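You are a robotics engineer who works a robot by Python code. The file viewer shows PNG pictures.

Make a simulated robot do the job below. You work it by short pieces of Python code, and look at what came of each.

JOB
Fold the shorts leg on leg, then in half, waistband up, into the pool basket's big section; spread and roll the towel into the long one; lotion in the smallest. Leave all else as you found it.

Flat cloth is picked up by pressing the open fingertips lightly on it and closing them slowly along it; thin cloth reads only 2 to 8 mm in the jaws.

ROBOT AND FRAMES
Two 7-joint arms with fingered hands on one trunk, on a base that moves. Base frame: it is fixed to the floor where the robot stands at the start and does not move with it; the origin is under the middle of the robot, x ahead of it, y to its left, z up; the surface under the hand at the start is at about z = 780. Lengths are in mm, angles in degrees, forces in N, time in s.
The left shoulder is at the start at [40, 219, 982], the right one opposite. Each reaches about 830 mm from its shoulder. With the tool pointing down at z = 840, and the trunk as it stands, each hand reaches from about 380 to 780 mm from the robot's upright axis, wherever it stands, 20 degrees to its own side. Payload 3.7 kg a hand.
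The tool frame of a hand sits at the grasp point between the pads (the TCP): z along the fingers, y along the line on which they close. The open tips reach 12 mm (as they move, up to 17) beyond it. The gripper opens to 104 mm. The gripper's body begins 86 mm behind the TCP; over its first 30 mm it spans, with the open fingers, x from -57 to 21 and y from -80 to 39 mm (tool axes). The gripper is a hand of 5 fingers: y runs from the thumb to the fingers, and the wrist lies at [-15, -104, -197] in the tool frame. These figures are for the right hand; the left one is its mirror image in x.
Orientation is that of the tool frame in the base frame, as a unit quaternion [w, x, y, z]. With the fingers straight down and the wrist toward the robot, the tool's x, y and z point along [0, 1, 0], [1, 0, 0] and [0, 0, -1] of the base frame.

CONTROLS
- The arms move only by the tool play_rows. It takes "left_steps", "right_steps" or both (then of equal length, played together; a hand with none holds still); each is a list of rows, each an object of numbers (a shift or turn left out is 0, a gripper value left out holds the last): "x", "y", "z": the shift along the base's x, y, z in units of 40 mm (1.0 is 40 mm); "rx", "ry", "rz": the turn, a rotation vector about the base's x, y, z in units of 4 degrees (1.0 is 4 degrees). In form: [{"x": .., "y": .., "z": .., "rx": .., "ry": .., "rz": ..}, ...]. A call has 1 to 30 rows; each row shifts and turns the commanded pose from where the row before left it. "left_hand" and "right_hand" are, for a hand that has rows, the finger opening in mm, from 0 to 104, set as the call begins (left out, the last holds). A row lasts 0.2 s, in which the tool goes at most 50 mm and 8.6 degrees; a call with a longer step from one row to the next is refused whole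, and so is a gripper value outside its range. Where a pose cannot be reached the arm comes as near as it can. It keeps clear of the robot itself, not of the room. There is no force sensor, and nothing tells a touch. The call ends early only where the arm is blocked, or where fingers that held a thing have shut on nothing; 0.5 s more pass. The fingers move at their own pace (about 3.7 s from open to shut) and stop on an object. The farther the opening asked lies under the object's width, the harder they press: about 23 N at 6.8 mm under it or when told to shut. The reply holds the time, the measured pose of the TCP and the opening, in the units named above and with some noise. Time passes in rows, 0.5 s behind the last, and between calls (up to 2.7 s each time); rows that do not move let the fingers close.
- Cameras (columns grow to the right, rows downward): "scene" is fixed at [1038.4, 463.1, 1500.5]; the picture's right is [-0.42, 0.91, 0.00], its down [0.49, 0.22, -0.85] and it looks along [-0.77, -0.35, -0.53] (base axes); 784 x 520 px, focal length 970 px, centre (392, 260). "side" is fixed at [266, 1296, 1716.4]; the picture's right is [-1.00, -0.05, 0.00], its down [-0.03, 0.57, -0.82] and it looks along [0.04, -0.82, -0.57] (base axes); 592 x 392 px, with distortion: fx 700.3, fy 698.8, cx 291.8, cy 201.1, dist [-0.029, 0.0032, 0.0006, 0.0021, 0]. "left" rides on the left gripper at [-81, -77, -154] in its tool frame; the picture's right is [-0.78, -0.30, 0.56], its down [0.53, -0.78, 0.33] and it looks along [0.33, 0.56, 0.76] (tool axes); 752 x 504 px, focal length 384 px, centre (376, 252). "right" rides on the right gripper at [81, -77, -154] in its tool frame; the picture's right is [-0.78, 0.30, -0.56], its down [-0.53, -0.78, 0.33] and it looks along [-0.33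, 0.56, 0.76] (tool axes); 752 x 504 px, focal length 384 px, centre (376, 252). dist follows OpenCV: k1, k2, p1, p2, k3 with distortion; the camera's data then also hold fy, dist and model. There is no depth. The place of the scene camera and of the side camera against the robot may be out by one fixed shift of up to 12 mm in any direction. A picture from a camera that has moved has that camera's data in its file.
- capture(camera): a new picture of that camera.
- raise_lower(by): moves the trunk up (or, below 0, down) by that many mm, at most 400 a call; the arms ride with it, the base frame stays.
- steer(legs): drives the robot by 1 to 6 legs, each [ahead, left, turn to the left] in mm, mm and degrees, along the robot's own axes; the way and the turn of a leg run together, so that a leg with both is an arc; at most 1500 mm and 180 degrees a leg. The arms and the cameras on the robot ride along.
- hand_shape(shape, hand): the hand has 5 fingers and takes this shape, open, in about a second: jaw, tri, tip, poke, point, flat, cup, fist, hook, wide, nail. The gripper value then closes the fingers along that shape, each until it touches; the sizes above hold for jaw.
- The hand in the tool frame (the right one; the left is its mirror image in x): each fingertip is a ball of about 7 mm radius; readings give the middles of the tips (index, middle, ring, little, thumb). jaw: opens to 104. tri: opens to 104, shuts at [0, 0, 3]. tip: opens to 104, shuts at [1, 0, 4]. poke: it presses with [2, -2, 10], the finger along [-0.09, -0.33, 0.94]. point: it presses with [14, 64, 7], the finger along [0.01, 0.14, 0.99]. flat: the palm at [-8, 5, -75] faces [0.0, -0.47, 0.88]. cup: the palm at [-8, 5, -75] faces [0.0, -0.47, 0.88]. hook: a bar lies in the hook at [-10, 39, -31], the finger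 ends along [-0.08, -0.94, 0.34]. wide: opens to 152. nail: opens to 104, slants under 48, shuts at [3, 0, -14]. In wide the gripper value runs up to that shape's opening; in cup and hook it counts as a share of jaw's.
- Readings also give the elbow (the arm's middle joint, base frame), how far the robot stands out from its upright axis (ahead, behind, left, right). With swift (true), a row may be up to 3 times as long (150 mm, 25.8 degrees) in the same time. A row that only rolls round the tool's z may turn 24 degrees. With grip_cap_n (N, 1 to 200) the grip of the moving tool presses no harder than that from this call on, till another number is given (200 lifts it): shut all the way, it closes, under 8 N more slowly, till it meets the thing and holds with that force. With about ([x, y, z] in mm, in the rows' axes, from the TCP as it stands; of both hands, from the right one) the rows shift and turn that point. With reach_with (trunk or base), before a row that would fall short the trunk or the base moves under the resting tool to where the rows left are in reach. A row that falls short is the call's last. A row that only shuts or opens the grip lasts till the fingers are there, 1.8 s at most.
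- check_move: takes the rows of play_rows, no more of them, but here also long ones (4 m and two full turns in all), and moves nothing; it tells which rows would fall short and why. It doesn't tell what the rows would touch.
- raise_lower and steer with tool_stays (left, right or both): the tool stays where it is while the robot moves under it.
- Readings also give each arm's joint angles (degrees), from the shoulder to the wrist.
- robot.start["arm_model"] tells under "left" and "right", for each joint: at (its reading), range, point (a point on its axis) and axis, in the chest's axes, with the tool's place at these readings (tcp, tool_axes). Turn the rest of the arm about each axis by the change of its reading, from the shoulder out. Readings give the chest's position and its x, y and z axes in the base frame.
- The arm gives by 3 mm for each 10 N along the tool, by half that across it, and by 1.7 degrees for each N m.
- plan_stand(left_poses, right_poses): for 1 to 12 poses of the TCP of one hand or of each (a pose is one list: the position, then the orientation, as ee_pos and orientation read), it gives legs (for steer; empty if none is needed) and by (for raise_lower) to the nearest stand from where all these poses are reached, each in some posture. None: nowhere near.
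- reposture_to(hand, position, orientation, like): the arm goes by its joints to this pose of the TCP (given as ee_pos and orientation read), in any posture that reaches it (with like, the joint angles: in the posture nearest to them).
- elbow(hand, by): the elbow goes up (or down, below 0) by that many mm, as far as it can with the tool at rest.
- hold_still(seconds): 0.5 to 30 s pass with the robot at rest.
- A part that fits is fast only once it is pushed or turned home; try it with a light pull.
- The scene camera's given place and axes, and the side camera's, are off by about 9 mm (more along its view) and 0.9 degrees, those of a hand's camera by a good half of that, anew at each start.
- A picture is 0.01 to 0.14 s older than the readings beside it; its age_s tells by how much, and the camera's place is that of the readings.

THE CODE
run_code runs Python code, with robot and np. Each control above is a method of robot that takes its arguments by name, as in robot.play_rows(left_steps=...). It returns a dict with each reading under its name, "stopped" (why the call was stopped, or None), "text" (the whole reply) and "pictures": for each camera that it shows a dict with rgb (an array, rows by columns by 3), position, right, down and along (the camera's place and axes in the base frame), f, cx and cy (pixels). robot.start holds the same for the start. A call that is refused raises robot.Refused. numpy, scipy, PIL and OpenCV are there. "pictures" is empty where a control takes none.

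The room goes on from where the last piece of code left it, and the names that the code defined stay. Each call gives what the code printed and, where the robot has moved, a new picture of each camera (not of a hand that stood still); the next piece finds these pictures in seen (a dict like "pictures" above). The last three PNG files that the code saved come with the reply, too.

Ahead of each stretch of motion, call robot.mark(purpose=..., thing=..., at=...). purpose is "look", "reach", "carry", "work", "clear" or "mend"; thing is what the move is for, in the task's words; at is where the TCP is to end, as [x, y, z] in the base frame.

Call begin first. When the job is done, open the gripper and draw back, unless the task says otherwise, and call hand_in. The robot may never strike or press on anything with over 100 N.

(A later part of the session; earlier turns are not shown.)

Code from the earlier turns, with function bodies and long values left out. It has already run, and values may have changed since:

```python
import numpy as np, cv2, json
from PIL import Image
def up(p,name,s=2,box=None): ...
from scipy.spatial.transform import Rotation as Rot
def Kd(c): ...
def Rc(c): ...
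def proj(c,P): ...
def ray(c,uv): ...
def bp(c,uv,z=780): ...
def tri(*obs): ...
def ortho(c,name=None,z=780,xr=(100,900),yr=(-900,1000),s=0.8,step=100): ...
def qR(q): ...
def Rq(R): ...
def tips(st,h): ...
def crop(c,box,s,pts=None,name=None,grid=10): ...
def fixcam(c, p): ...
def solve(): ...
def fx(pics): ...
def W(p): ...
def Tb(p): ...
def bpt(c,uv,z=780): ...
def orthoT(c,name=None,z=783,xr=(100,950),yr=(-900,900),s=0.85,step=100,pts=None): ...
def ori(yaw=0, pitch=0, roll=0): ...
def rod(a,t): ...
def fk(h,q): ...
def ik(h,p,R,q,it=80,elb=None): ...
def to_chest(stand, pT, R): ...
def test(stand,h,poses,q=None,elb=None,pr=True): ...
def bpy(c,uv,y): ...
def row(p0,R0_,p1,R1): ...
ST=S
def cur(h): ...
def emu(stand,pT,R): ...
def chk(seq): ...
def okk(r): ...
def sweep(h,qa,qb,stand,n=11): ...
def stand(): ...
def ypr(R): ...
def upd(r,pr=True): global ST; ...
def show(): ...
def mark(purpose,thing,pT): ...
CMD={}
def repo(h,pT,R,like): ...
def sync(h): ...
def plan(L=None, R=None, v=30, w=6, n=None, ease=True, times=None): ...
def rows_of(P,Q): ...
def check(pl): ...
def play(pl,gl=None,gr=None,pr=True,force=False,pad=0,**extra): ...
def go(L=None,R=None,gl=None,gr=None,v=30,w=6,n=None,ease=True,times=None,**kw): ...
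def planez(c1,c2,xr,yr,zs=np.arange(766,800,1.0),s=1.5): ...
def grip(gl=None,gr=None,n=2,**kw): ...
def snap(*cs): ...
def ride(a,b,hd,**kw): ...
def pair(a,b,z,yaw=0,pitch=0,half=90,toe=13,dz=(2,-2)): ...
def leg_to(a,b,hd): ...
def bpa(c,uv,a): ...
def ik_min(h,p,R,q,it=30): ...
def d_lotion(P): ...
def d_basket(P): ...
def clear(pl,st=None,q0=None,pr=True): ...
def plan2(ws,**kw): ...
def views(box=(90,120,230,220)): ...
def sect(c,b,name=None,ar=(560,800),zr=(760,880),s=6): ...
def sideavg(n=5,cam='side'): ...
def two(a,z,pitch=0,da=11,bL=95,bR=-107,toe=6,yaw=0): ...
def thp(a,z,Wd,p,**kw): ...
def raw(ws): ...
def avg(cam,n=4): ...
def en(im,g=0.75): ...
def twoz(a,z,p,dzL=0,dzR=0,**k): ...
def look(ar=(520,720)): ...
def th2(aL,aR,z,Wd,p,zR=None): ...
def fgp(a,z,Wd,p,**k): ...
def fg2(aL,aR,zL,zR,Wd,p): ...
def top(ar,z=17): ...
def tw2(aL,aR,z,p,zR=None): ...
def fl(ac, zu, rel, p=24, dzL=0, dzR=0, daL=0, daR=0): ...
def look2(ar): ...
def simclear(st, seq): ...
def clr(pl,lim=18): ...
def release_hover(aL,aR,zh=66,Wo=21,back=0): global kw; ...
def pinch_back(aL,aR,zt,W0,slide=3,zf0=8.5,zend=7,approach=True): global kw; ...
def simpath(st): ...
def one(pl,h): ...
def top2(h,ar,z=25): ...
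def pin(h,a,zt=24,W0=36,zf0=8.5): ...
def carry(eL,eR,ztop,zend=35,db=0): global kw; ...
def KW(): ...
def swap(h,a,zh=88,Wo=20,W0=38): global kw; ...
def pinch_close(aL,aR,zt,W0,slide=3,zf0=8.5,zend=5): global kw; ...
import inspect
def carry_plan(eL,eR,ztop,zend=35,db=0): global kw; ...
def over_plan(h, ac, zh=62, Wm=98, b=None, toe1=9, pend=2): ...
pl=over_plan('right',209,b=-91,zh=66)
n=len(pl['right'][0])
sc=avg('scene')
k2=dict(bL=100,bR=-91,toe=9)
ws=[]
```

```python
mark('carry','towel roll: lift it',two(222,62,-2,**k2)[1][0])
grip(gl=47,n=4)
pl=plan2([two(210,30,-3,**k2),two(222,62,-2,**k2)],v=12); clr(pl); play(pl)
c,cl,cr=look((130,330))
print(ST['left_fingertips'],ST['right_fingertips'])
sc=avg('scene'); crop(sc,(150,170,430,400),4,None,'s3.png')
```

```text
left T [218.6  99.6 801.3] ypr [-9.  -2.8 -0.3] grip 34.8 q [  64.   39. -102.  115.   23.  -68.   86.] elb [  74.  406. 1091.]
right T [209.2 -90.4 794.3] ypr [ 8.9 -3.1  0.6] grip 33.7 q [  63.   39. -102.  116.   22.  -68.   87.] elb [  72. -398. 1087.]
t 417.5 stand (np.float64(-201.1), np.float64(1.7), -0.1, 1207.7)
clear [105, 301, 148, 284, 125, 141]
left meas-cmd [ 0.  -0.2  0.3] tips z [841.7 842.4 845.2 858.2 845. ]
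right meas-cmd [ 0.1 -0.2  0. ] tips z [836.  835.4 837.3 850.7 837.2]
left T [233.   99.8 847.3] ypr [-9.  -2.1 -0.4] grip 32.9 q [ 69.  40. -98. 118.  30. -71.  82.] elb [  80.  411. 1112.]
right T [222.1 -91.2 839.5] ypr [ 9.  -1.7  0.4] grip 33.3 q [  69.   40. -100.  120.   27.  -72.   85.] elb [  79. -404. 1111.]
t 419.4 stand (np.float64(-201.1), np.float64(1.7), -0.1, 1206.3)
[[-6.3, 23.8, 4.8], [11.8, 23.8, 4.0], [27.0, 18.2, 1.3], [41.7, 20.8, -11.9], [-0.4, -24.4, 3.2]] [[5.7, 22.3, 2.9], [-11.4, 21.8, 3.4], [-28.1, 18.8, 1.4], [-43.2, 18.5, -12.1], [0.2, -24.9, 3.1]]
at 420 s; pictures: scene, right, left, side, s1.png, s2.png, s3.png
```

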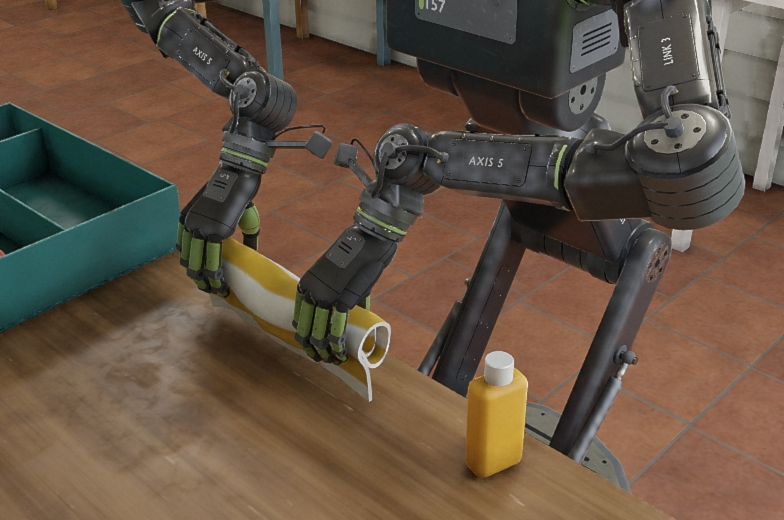

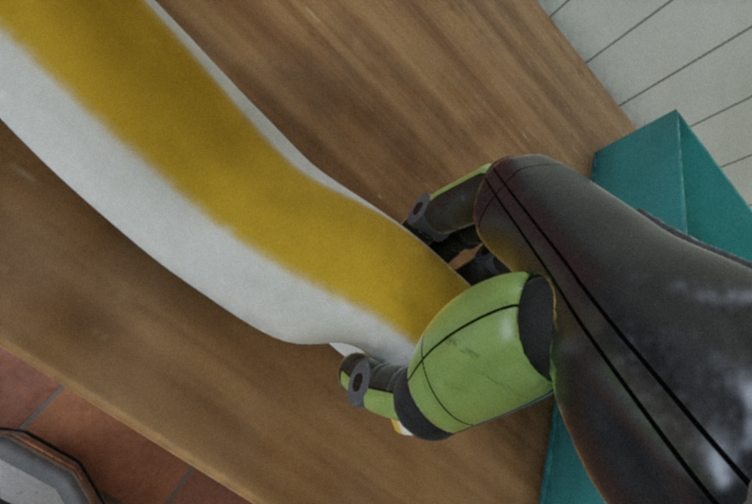

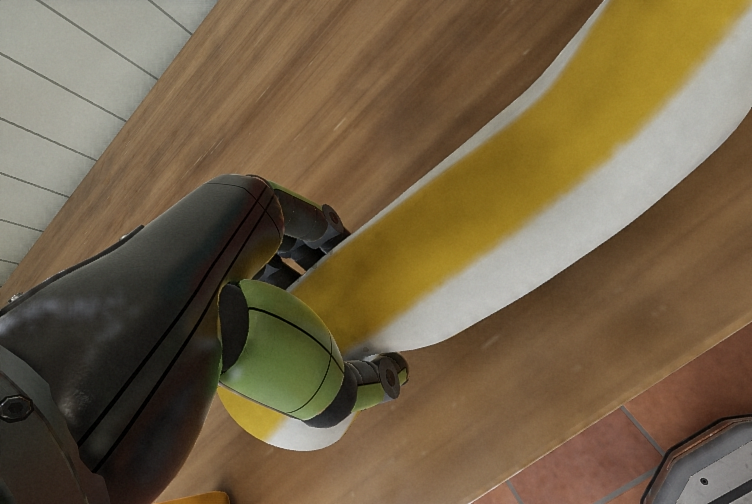

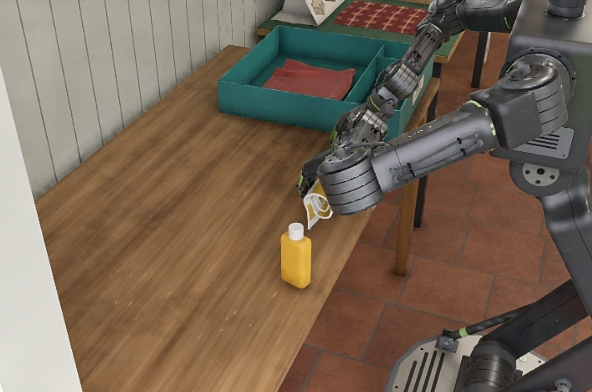

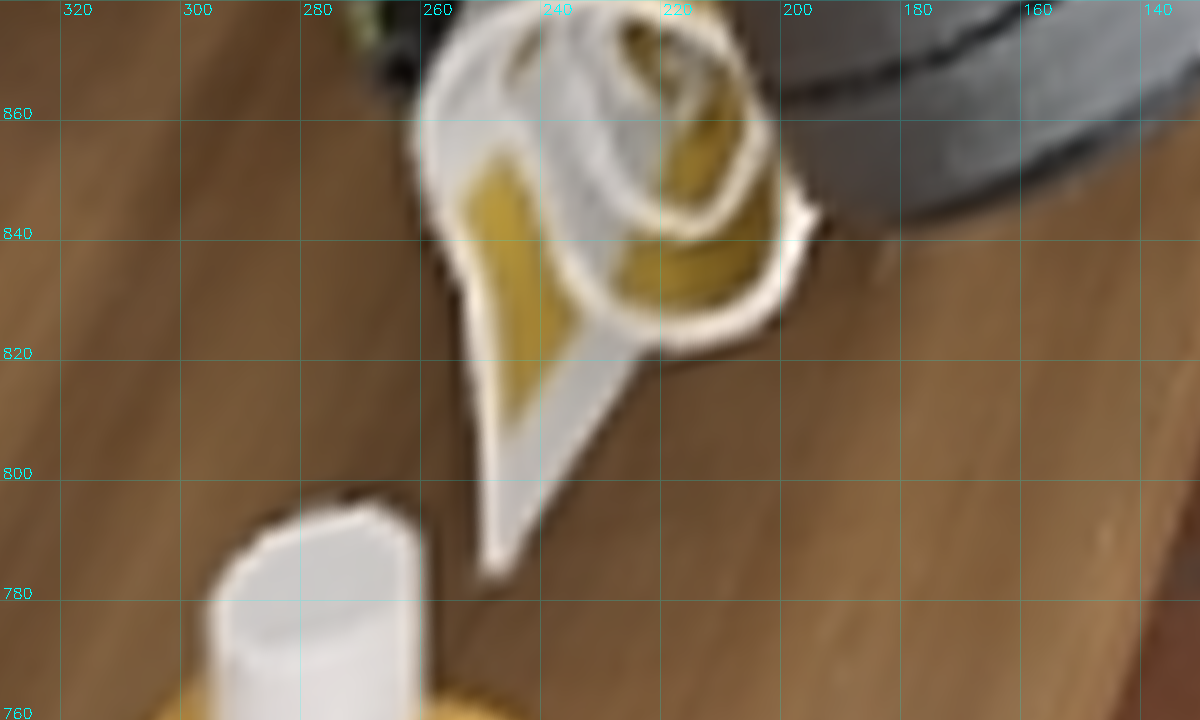

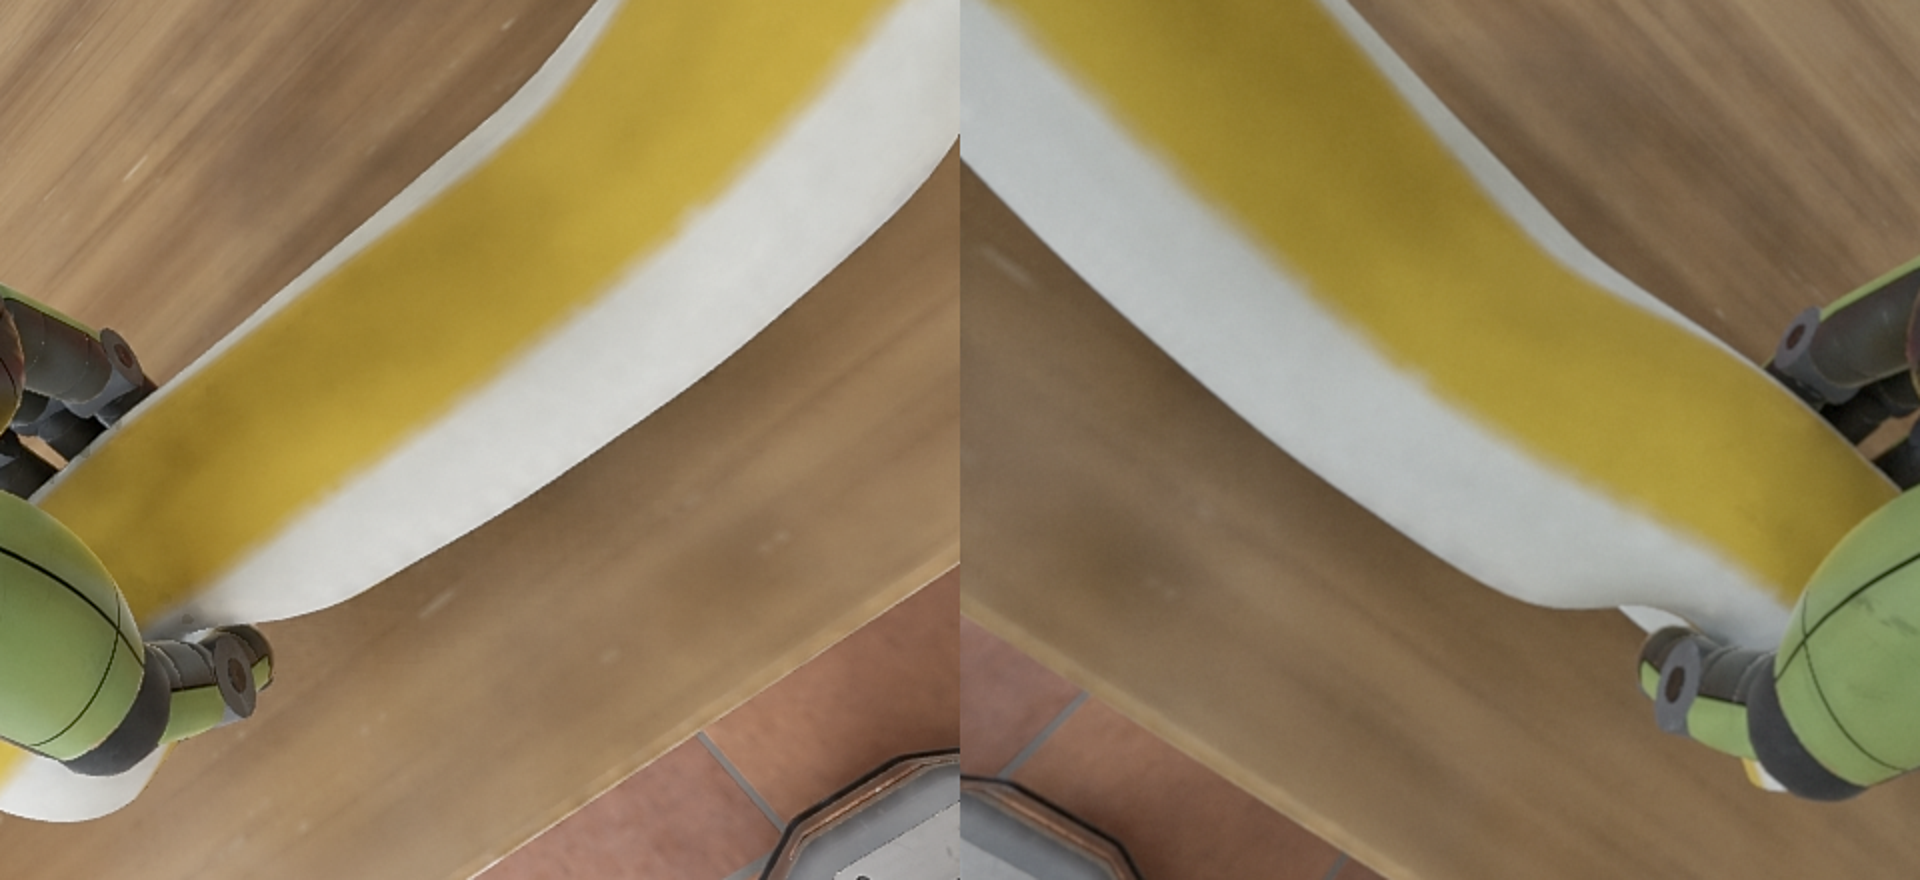

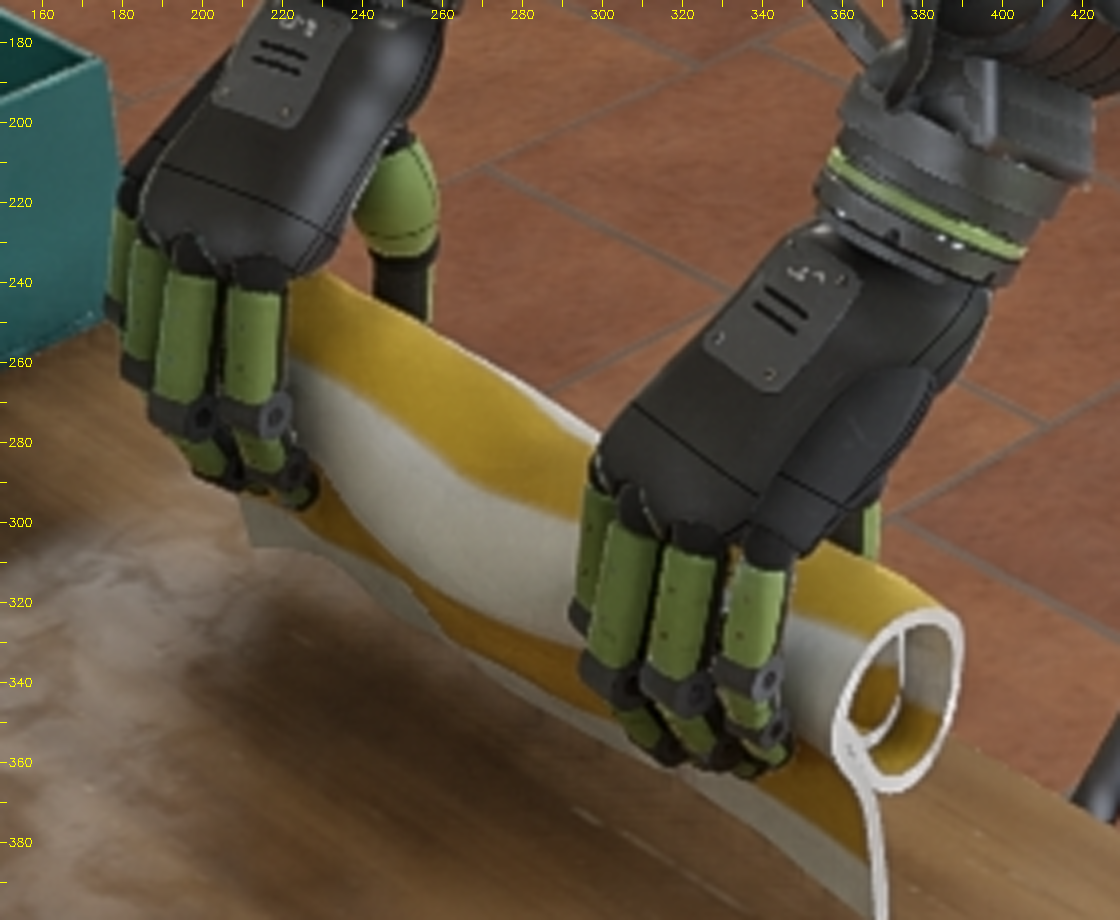

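```python
def toolsect(h,x0,name=None,cam=None,pose=None):
    c=cam or avg(h); p,R=pose or cur(h)
    ys=np.arange(-110,100,0.25); zs=np.arange(-120,30,0.25)
    Y,Z=np.meshgrid(ys,zs); X=np.stack([np.full_like(Y,x0),Y,Z],-1).reshape(-1,3)
    Pw=R.apply(X)+p; d=Pw-np.array(c['position'])
    zc=d@np.array(c['along']); u=c['f']*(d@np.array(c['right']))/zc+c['cx']; v=c['f']*(d@np.array(c['down']))/zc+c['cy']
    im=cv2.remap(c['rgb'].astype(np.uint8),u.reshape(Y.shape).astype(np.float32),v.reshape(Y.shape).astype(np.float32),cv2.INTER_CUBIC)
    im=np.ascontiguousarray(im)
    for y in range(-100,100,20):
        k=int((y+110)*4); cv2.line(im,(k,0),(k,im.shape[0]),(0,255,255),1); cv2.putText(im,str(y),(k+2,12),0,0.45,(0,255,255),1)
    for z in range(-120,30,20):
        k=int((z+120)*4); cv2.line(im,(0,k),(im.shape[1],k),(0,255,255),1); cv2.putText(im,str(z),(2,k+14),0,0.45,(0,255,255),1)
    return im
a=toolsect('right',3); b=toolsect('left',-3)
Image.fromarray(np.hstack([a,b])).save('s1.png')
c=sideavg(); sc=avg('scene')
crop(c,(200,10,460,160),5,None,'s2.png')
```

```text
at 420 s; pictures: s1.png, s2.png
```

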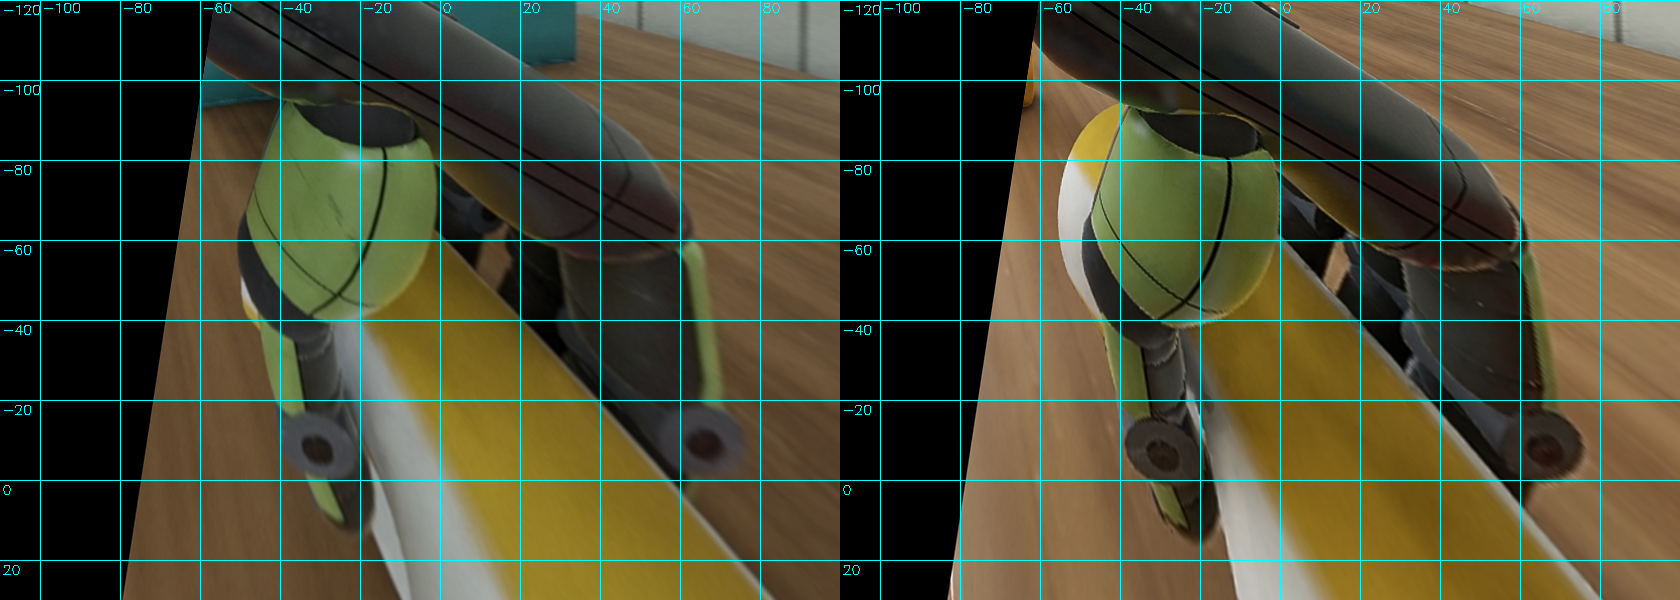

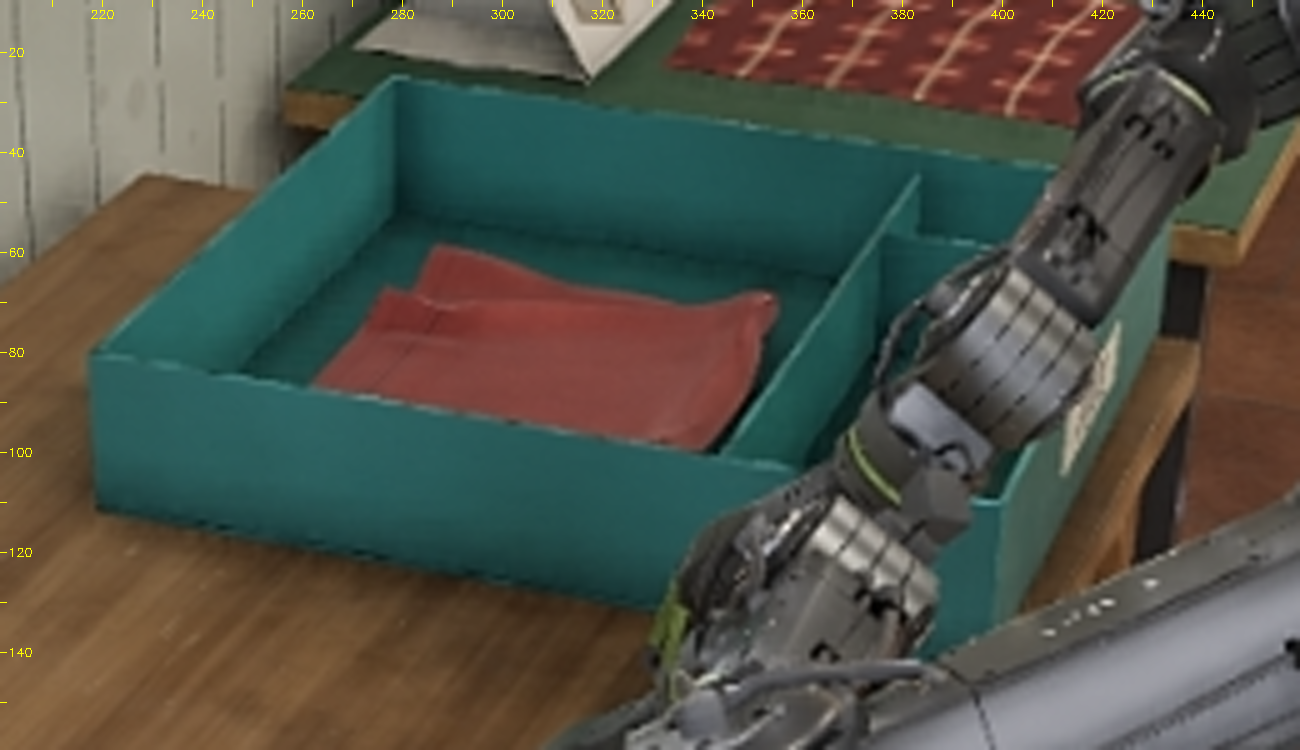

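```python
pl=plan2([two(234,174,-6,**k2)],v=28); print(check(pl)); clr(pl)
mark('carry','towel roll: to the long section',np.array([234,-91-484,777.5+174]))
play(pl)
r=ride(-201,1.7-484,0)
print(r.get('stopped'))
cl,cr=avg('left'),avg('right')
ims=[orthoT(cl,None,885,(120,400),(-760,-240),2.2,20),orthoT(cr,None,877.5,(120,400),(-760,-240),2.2,20)]
Image.fromarray(np.vstack(ims)).save('s1.png')
```

```text
(True, 'every row is in reach')
clear [129, 313, 193, 290, 155, 186]
left meas-cmd [ 0.1 -0.2  0.3] tips z [952.1 952.7 955.7 968.4 958.7]
right meas-cmd [ 0.7 -0.2  0.3] tips z [946.8 946.  948.  961.3 951.2]
left T [245.1  99.8 959.3] ypr [-9.  -6.  -0.8] grip 32.9 q [ 83.  41. -90. 121.  53. -79.  75.] elb [  93.  416. 1176.]
right T [234.7 -91.2 951.8] ypr [ 8.8 -5.8  0.9] grip 33.3 q [ 82.  41. -91. 123.  52. -79.  77.] elb [  92. -408. 1174.]
t 421.6 stand (np.float64(-201.1), np.float64(1.7), -0.1, 1206.9)
left T [ 246.9 -377.9  958.5] ypr [-8.8 -6.  -0.9] grip 32.9 q [ 83.  41. -90. 121.  53. -79.  75.] elb [  93.  -64. 1176.]
right T [ 237.3 -569.   951.9] ypr [ 9.  -5.7  0.7] grip 33.3 q [ 82.  41. -91. 123.  51. -79.  77.] elb [  95. -888. 1174.]
t 424.8 stand (np.float64(-197.1), np.float64(-477.2), 0.4, 1206.7)
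None
at 425 s; pictures: scene, right, left, side, s1.png
```

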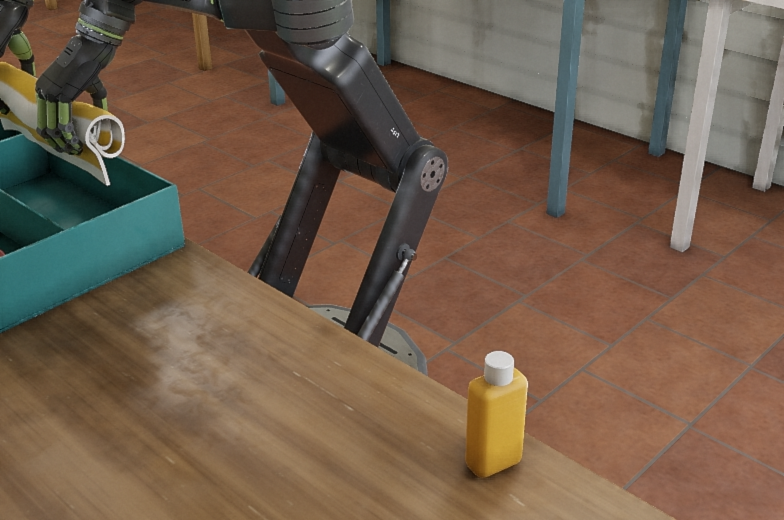

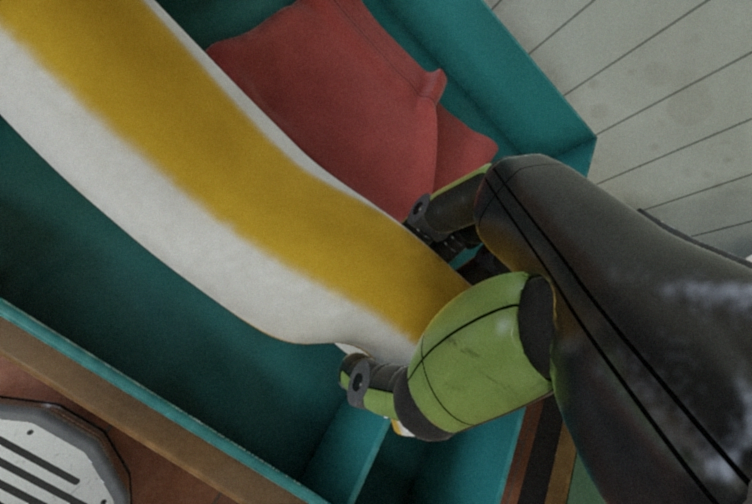

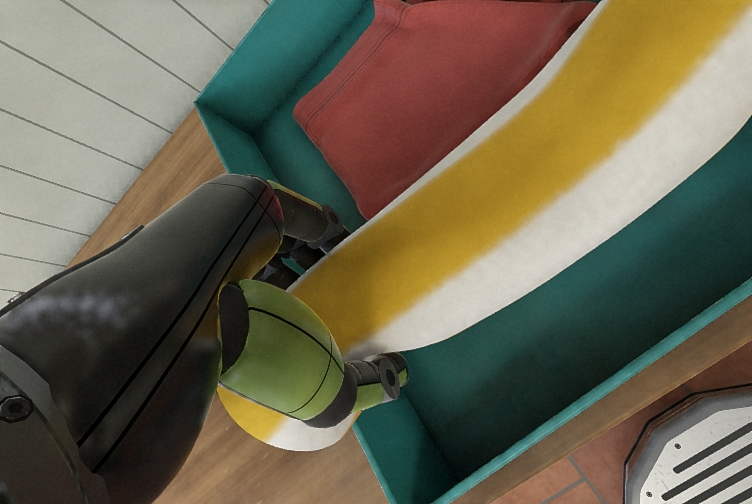

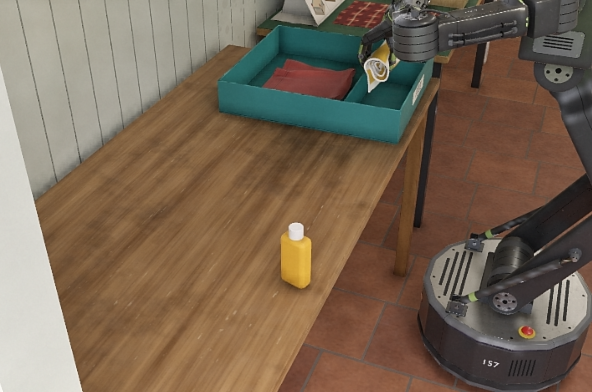

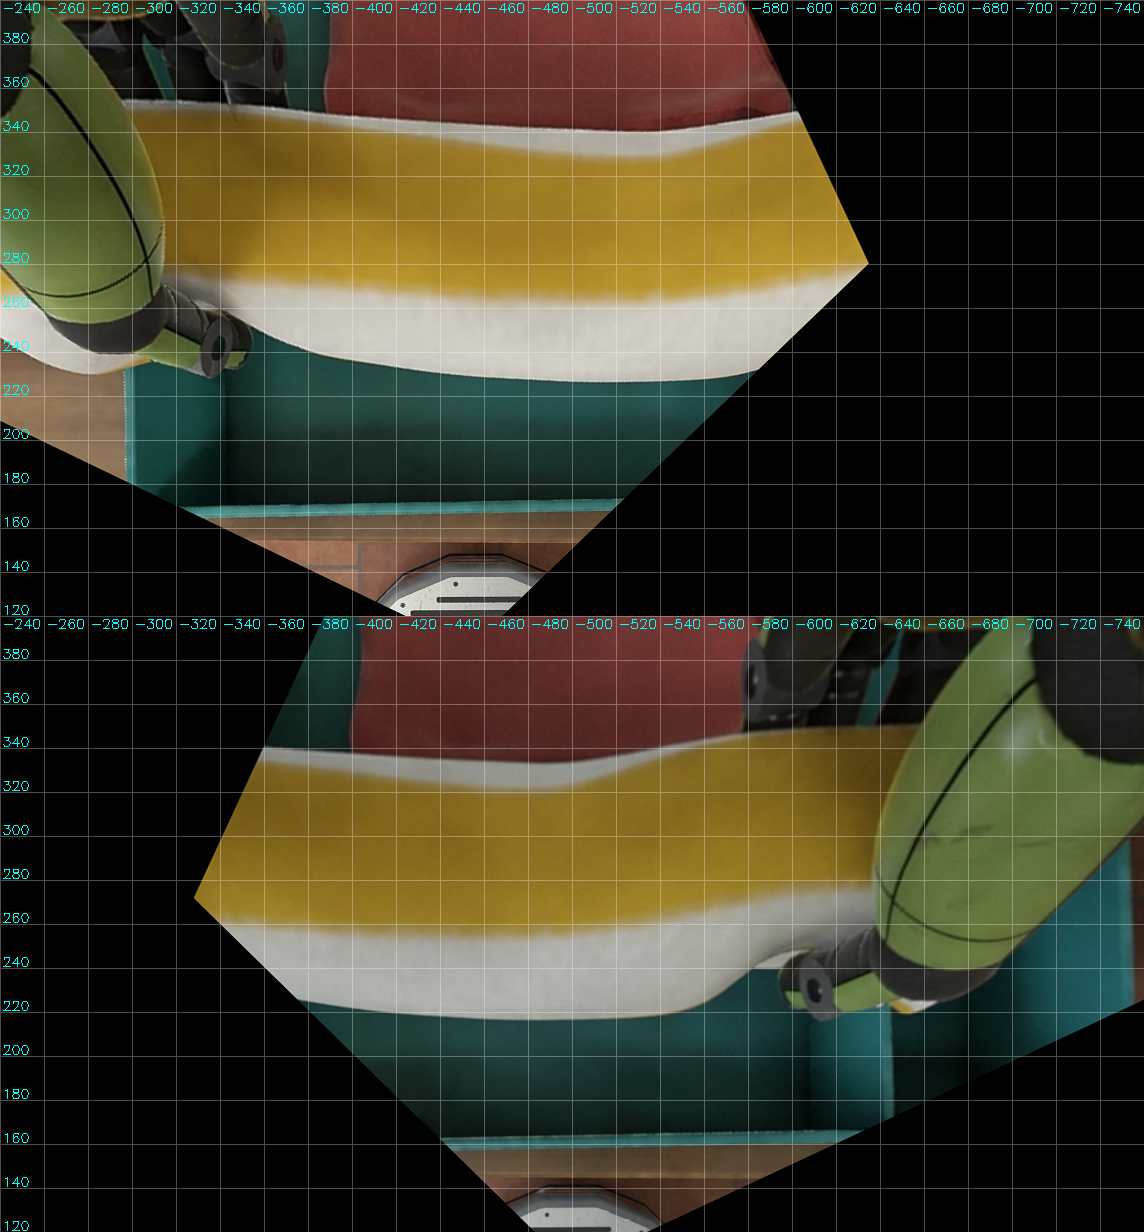

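```python
c=sideavg(); sc=avg('scene')
ims=[np.hstack([orthoT(c,None,z,(130,390),(-780,-260),1.8,20) for z in (872,854)]),np.hstack([orthoT(sc,None,z,(130,390),(-780,-260),1.8,20) for z in (880,862)])]
Image.fromarray(np.vstack(ims)).save('s1.png')
crop(c,(330,0,460,150),7,None,'s2.png')
crop(sc,(0,0,200,260),4,None,'s3.png')
```

```text
at 425 s; pictures: s1.png, s2.png, s3.png
```

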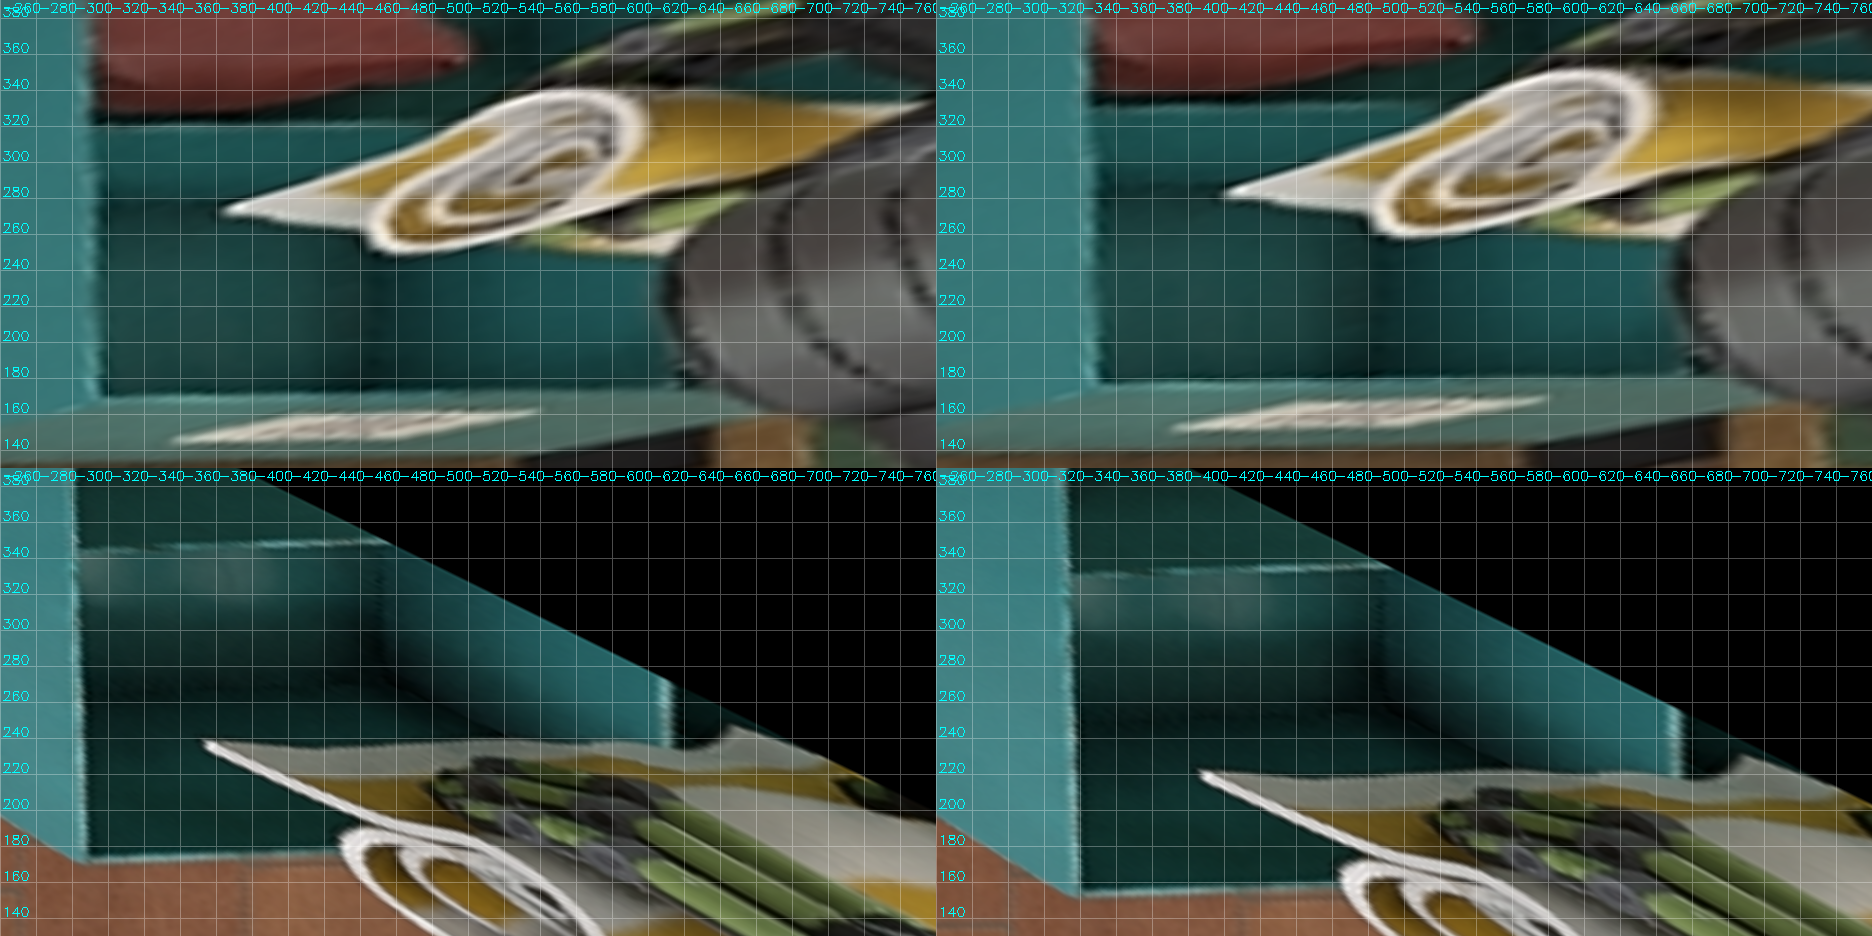

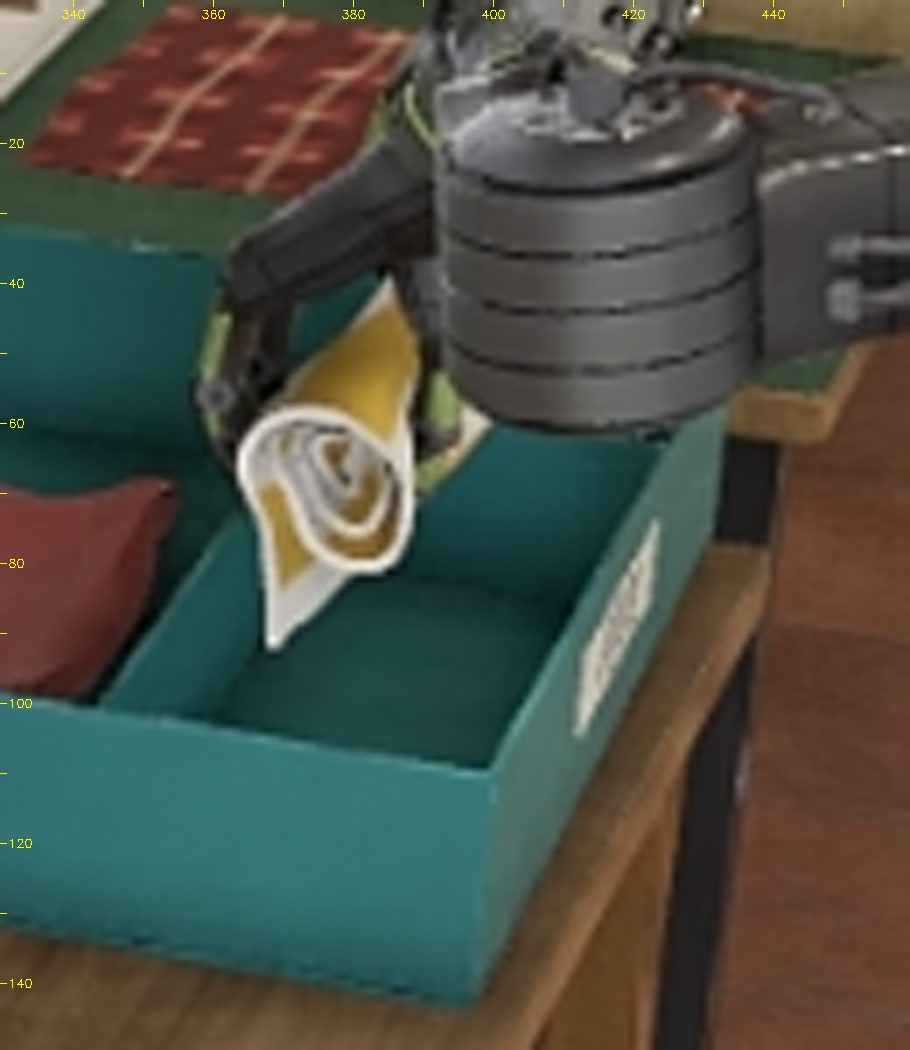

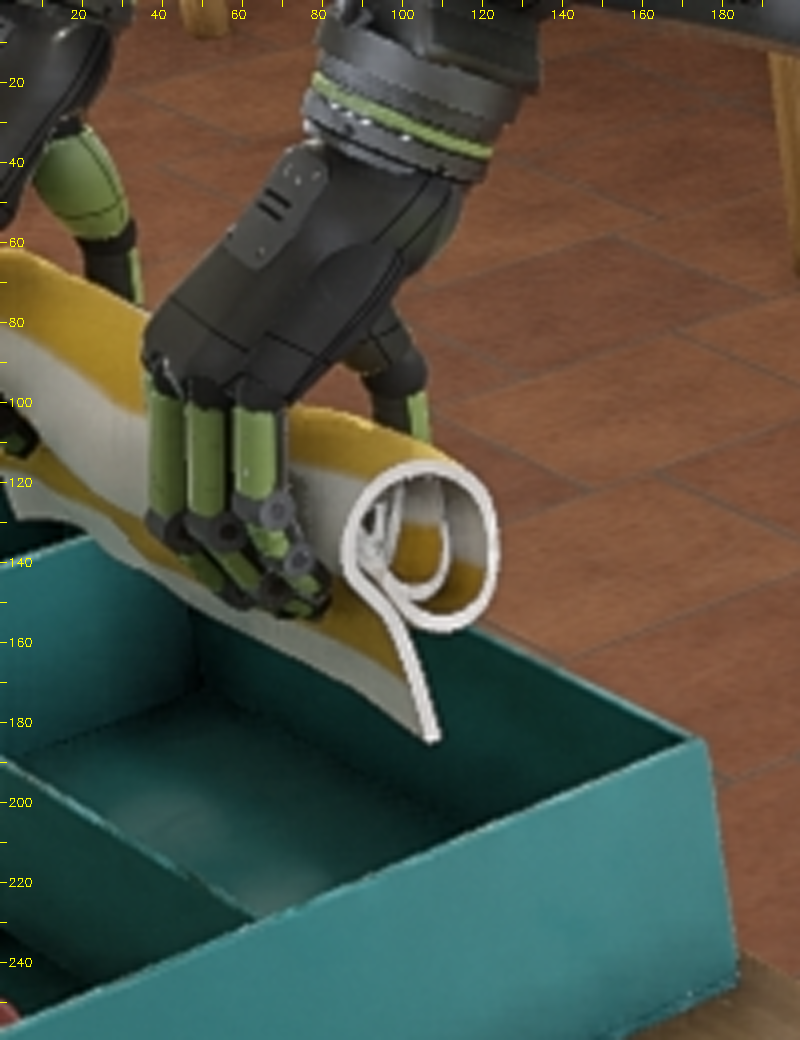

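```python
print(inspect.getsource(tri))
for nm,u1,u2 in [('flap corner',(368.5,91.5),(107.5,184.5)),('rim corner',(399.5,110),(174,185)),('roll top',(373,58.5),(106,116)),('roll bottom',(382,81),(111,156))]:
    try:
        r_=tri(c,u1,sc,u2)
    except Exception as e:
        r_=tri([(c,u1),(sc,u2)])
    print(nm,r_, Tb(r_[0] if isinstance(r_,tuple) else r_).round(0))
```

```text
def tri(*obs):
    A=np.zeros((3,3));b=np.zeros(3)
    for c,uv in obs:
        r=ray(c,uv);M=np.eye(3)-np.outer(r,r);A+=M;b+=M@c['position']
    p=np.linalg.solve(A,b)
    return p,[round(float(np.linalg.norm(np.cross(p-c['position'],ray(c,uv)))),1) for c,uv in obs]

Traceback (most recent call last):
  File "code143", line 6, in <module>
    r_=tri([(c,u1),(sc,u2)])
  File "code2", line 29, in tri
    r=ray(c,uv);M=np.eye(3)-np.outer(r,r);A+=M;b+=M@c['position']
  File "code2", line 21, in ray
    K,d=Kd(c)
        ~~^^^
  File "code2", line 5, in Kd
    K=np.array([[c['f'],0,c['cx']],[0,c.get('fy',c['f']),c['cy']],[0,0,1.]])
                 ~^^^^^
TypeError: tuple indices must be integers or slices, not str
at 425 s; pictures: none, as the robot has not moved
```

```python
for nm,u1,u2 in [('flap corner',(368.5,91.5),(107.5,184.5)),('rim corner',(399.5,110),(174,185)),('roll top',(373,58.5),(106,116)),('roll bottom',(382,81),(111,156))]:
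    p_,e_=tri((c,u1),(sc,u2)); print(nm,Tb(p_).round(0),e_)
# hand outline (tool y,z) for openings 33 and 104
def outline(Wd):
    u=(Wd-33)/71
    th=np.array([[-32,10],[-40,-8],[-46,-40],[-52,-57],[-52,-80],[-62,-100],[-80,-116]])*(1-u)+np.array([[-67,8],[-68,-8],[-68,-40],[-68,-57],[-68,-80],[-70,-100],[-80,-116]])*u
    fg=np.array([[31,8],[43,-10],[54,-34],[52,-50],[48,-75],[39,-90]])*(1-u)+np.array([[67,8],[72,-10],[74,-34],[70,-50],[55,-75],[39,-90]])*u
    return th,fg
def gaps(a,z,p,Wd,near=165,div=320):
    th,fg=outline(Wd); c_,s_=np.cos(np.radians(p)),np.sin(np.radians(p)); out=[]
    for pts,wall,top,sg in((th,near,100,1),(fg,div,82,-1)):
        t=np.linspace(0,len(pts)-1,60); y=np.interp(t,range(len(pts)),pts[:,0]); zz=np.interp(t,range(len(pts)),pts[:,1])
        A=a+y*c_+zz*s_; Z=z+y*s_-zz*c_
        out.append(round(float(np.hypot(np.maximum(sg*(A-wall),0),np.maximum(Z-top,0)).min())))
    return out
for a_,z_,p_,w_ in [(228,100,-12,33),(222,70,-13,33),(221,54,-13,33),(233,40,-8,33),(246,28,-3,33),(252,21,0,33),(250,21,0,50),(247,21,0,66),(246,21,0,78),(246,50,0,78),(246,80,0,78)]:
    print(a_,z_,p_,w_,gaps(a_,z_,p_,w_))
```

```text
flap corner [ 259. -332.  902.] [1.4, 1.4]
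rim corner [ 168. -313.  874.] [1.3, 1.3]
roll top [ 249. -318. 1002.] [2.4, 2.4]
roll bottom [ 231. -360.  926.] [2.1, 2.1]
228 100 -12 33 [28, 50]
222 70 -13 33 [20, 39]
221 54 -13 33 [19, 38]
233 40 -8 33 [25, 29]
246 28 -3 33 [32, 18]
252 21 0 33 [32, 14]
250 21 0 50 [27, 11]
247 21 0 66 [22, 10]
246 21 0 78 [19, 7]
246 50 0 78 [20, 8]
246 80 0 78 [22, 15]
at 425 s; pictures: none, as the robot has not moved
```

```python
for uv,z in [((219,392),1005),((235,425),1000),((290,450),985),((340,437),965)]:
    print('L',uv,Tb(bpt(cl,uv,z)).round(0))
for uv,z in [((393,422),960),((402,435),965),((415,436),975)]:
    print('R',uv,Tb(bpt(cr,uv,z)).round(0))
print(Tb(tri((cl,(224,408)),(sc,(106,116)))[0]).round(0),tri((cl,(224,408)),(sc,(106,116)))[1])
# near-left rim corner seen by the left hand camera vs scene
print(Tb(bpt(sc,(174,185),880)).round(0))
```

```text
L (219, 392) [ 339. -222. 1005.]
L (235, 425) [ 325. -224. 1000.]
L (290, 450) [ 310. -239.  985.]
L (340, 437) [ 311. -251.  965.]
R (393, 422) [ 386. -497.  960.]
R (402, 435) [ 385. -501.  965.]
R (415, 436) [ 385. -500.  975.]
[ 245. -320. 1003.] [3.5, 3.5]
[ 263. -232.  880.]
at 425 s; pictures: none, as the robot has not moved
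```

```python
for uv,z in [((219,392),1005),((235,425),1000),((290,450),985),((340,437),965)]:
    print('L',uv,np.round(bpt(cl,uv,z)))
for uv,z in [((393,422),950),((402,435),955),((415,436),965)]:
    print('R',uv,np.round(bpt(cr,uv,z)))
print(np.round(bpt(sc,(174,185),880)))
```

```text
L (219, 392) [ 249. -320. 1005.]
L (235, 425) [ 234. -318. 1000.]
L (290, 450) [ 216. -327.  985.]
L (340, 437) [ 212. -339.  965.]
R (393, 422) [ 206. -602.  950.]
R (402, 435) [ 203. -605.  955.]
R (415, 436) [ 203. -605.  965.]
[ 173. -305.  880.]
at 425 s; pictures: none, as the robot has not moved
```

```python
k3=dict(bL=-387,bR=-578,toe=9,da=7)
ws=[two(230,135,-10,**k3),two(221,90,-13,**k3),two(215,55,-13,**k3),two(228,49,-11,**k3),two(241,38,-6,**k3),two(249,27,-2,**k3),two(251,21,0,**k3)]
pl=plan2(ws,times=[2.2,2.0,2.2,1.6,1.8,1.6,1.0])
print(check(pl)); clear(pl); print(len(pl['left'][0]))
mark('carry','towel roll: into the long section',ws[-1][1][0])
play(pl)
c=sideavg(); sc=avg('scene')
crop(c,(310,20,450,160),7,None,'s2.png')
crop(sc,(0,60,220,300),4,None,'s3.png')
```

```text
(True, 'every row is in reach')
left {'lotion': 348, 'basket': 49, 'table': 149} end elbow [  81.  -86. 1091.] q [ 65.  36. -99. 109.  24. -65.  82.]
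right {'lotion': 761, 'basket': 42, 'table': 142} end elbow [  78. -878. 1089.] q [  64.   38. -101.  110.   22.  -65.   84.]
18
left meas-cmd [-0.7 -1.6  0.8] tips z [802.  802.8 805.6 818.8 803.6]
right meas-cmd [-0.9 -1.5  0.4] tips z [796.1 795.5 798.  810.8 795.7]
left T [ 257.3 -388.6  806.8] ypr [-8.9  0.1  0.1] grip 32.2 q [ 64.  36. -99. 110.  23. -66.  83.] elb [  82.  -86. 1088.]
right T [ 250.1 -579.5  798.9] ypr [9.2 0.1 0.3] grip 33.3 q [ 63.  40. -99. 111.  21. -64.  83.] elb [  73. -881. 1087.]
t 428.6 stand (np.float64(-197.1), np.float64(-477.4), 0.4, 1207.3)
at 429 s; pictures: scene, right, left, side, s2.png, s3.png
```

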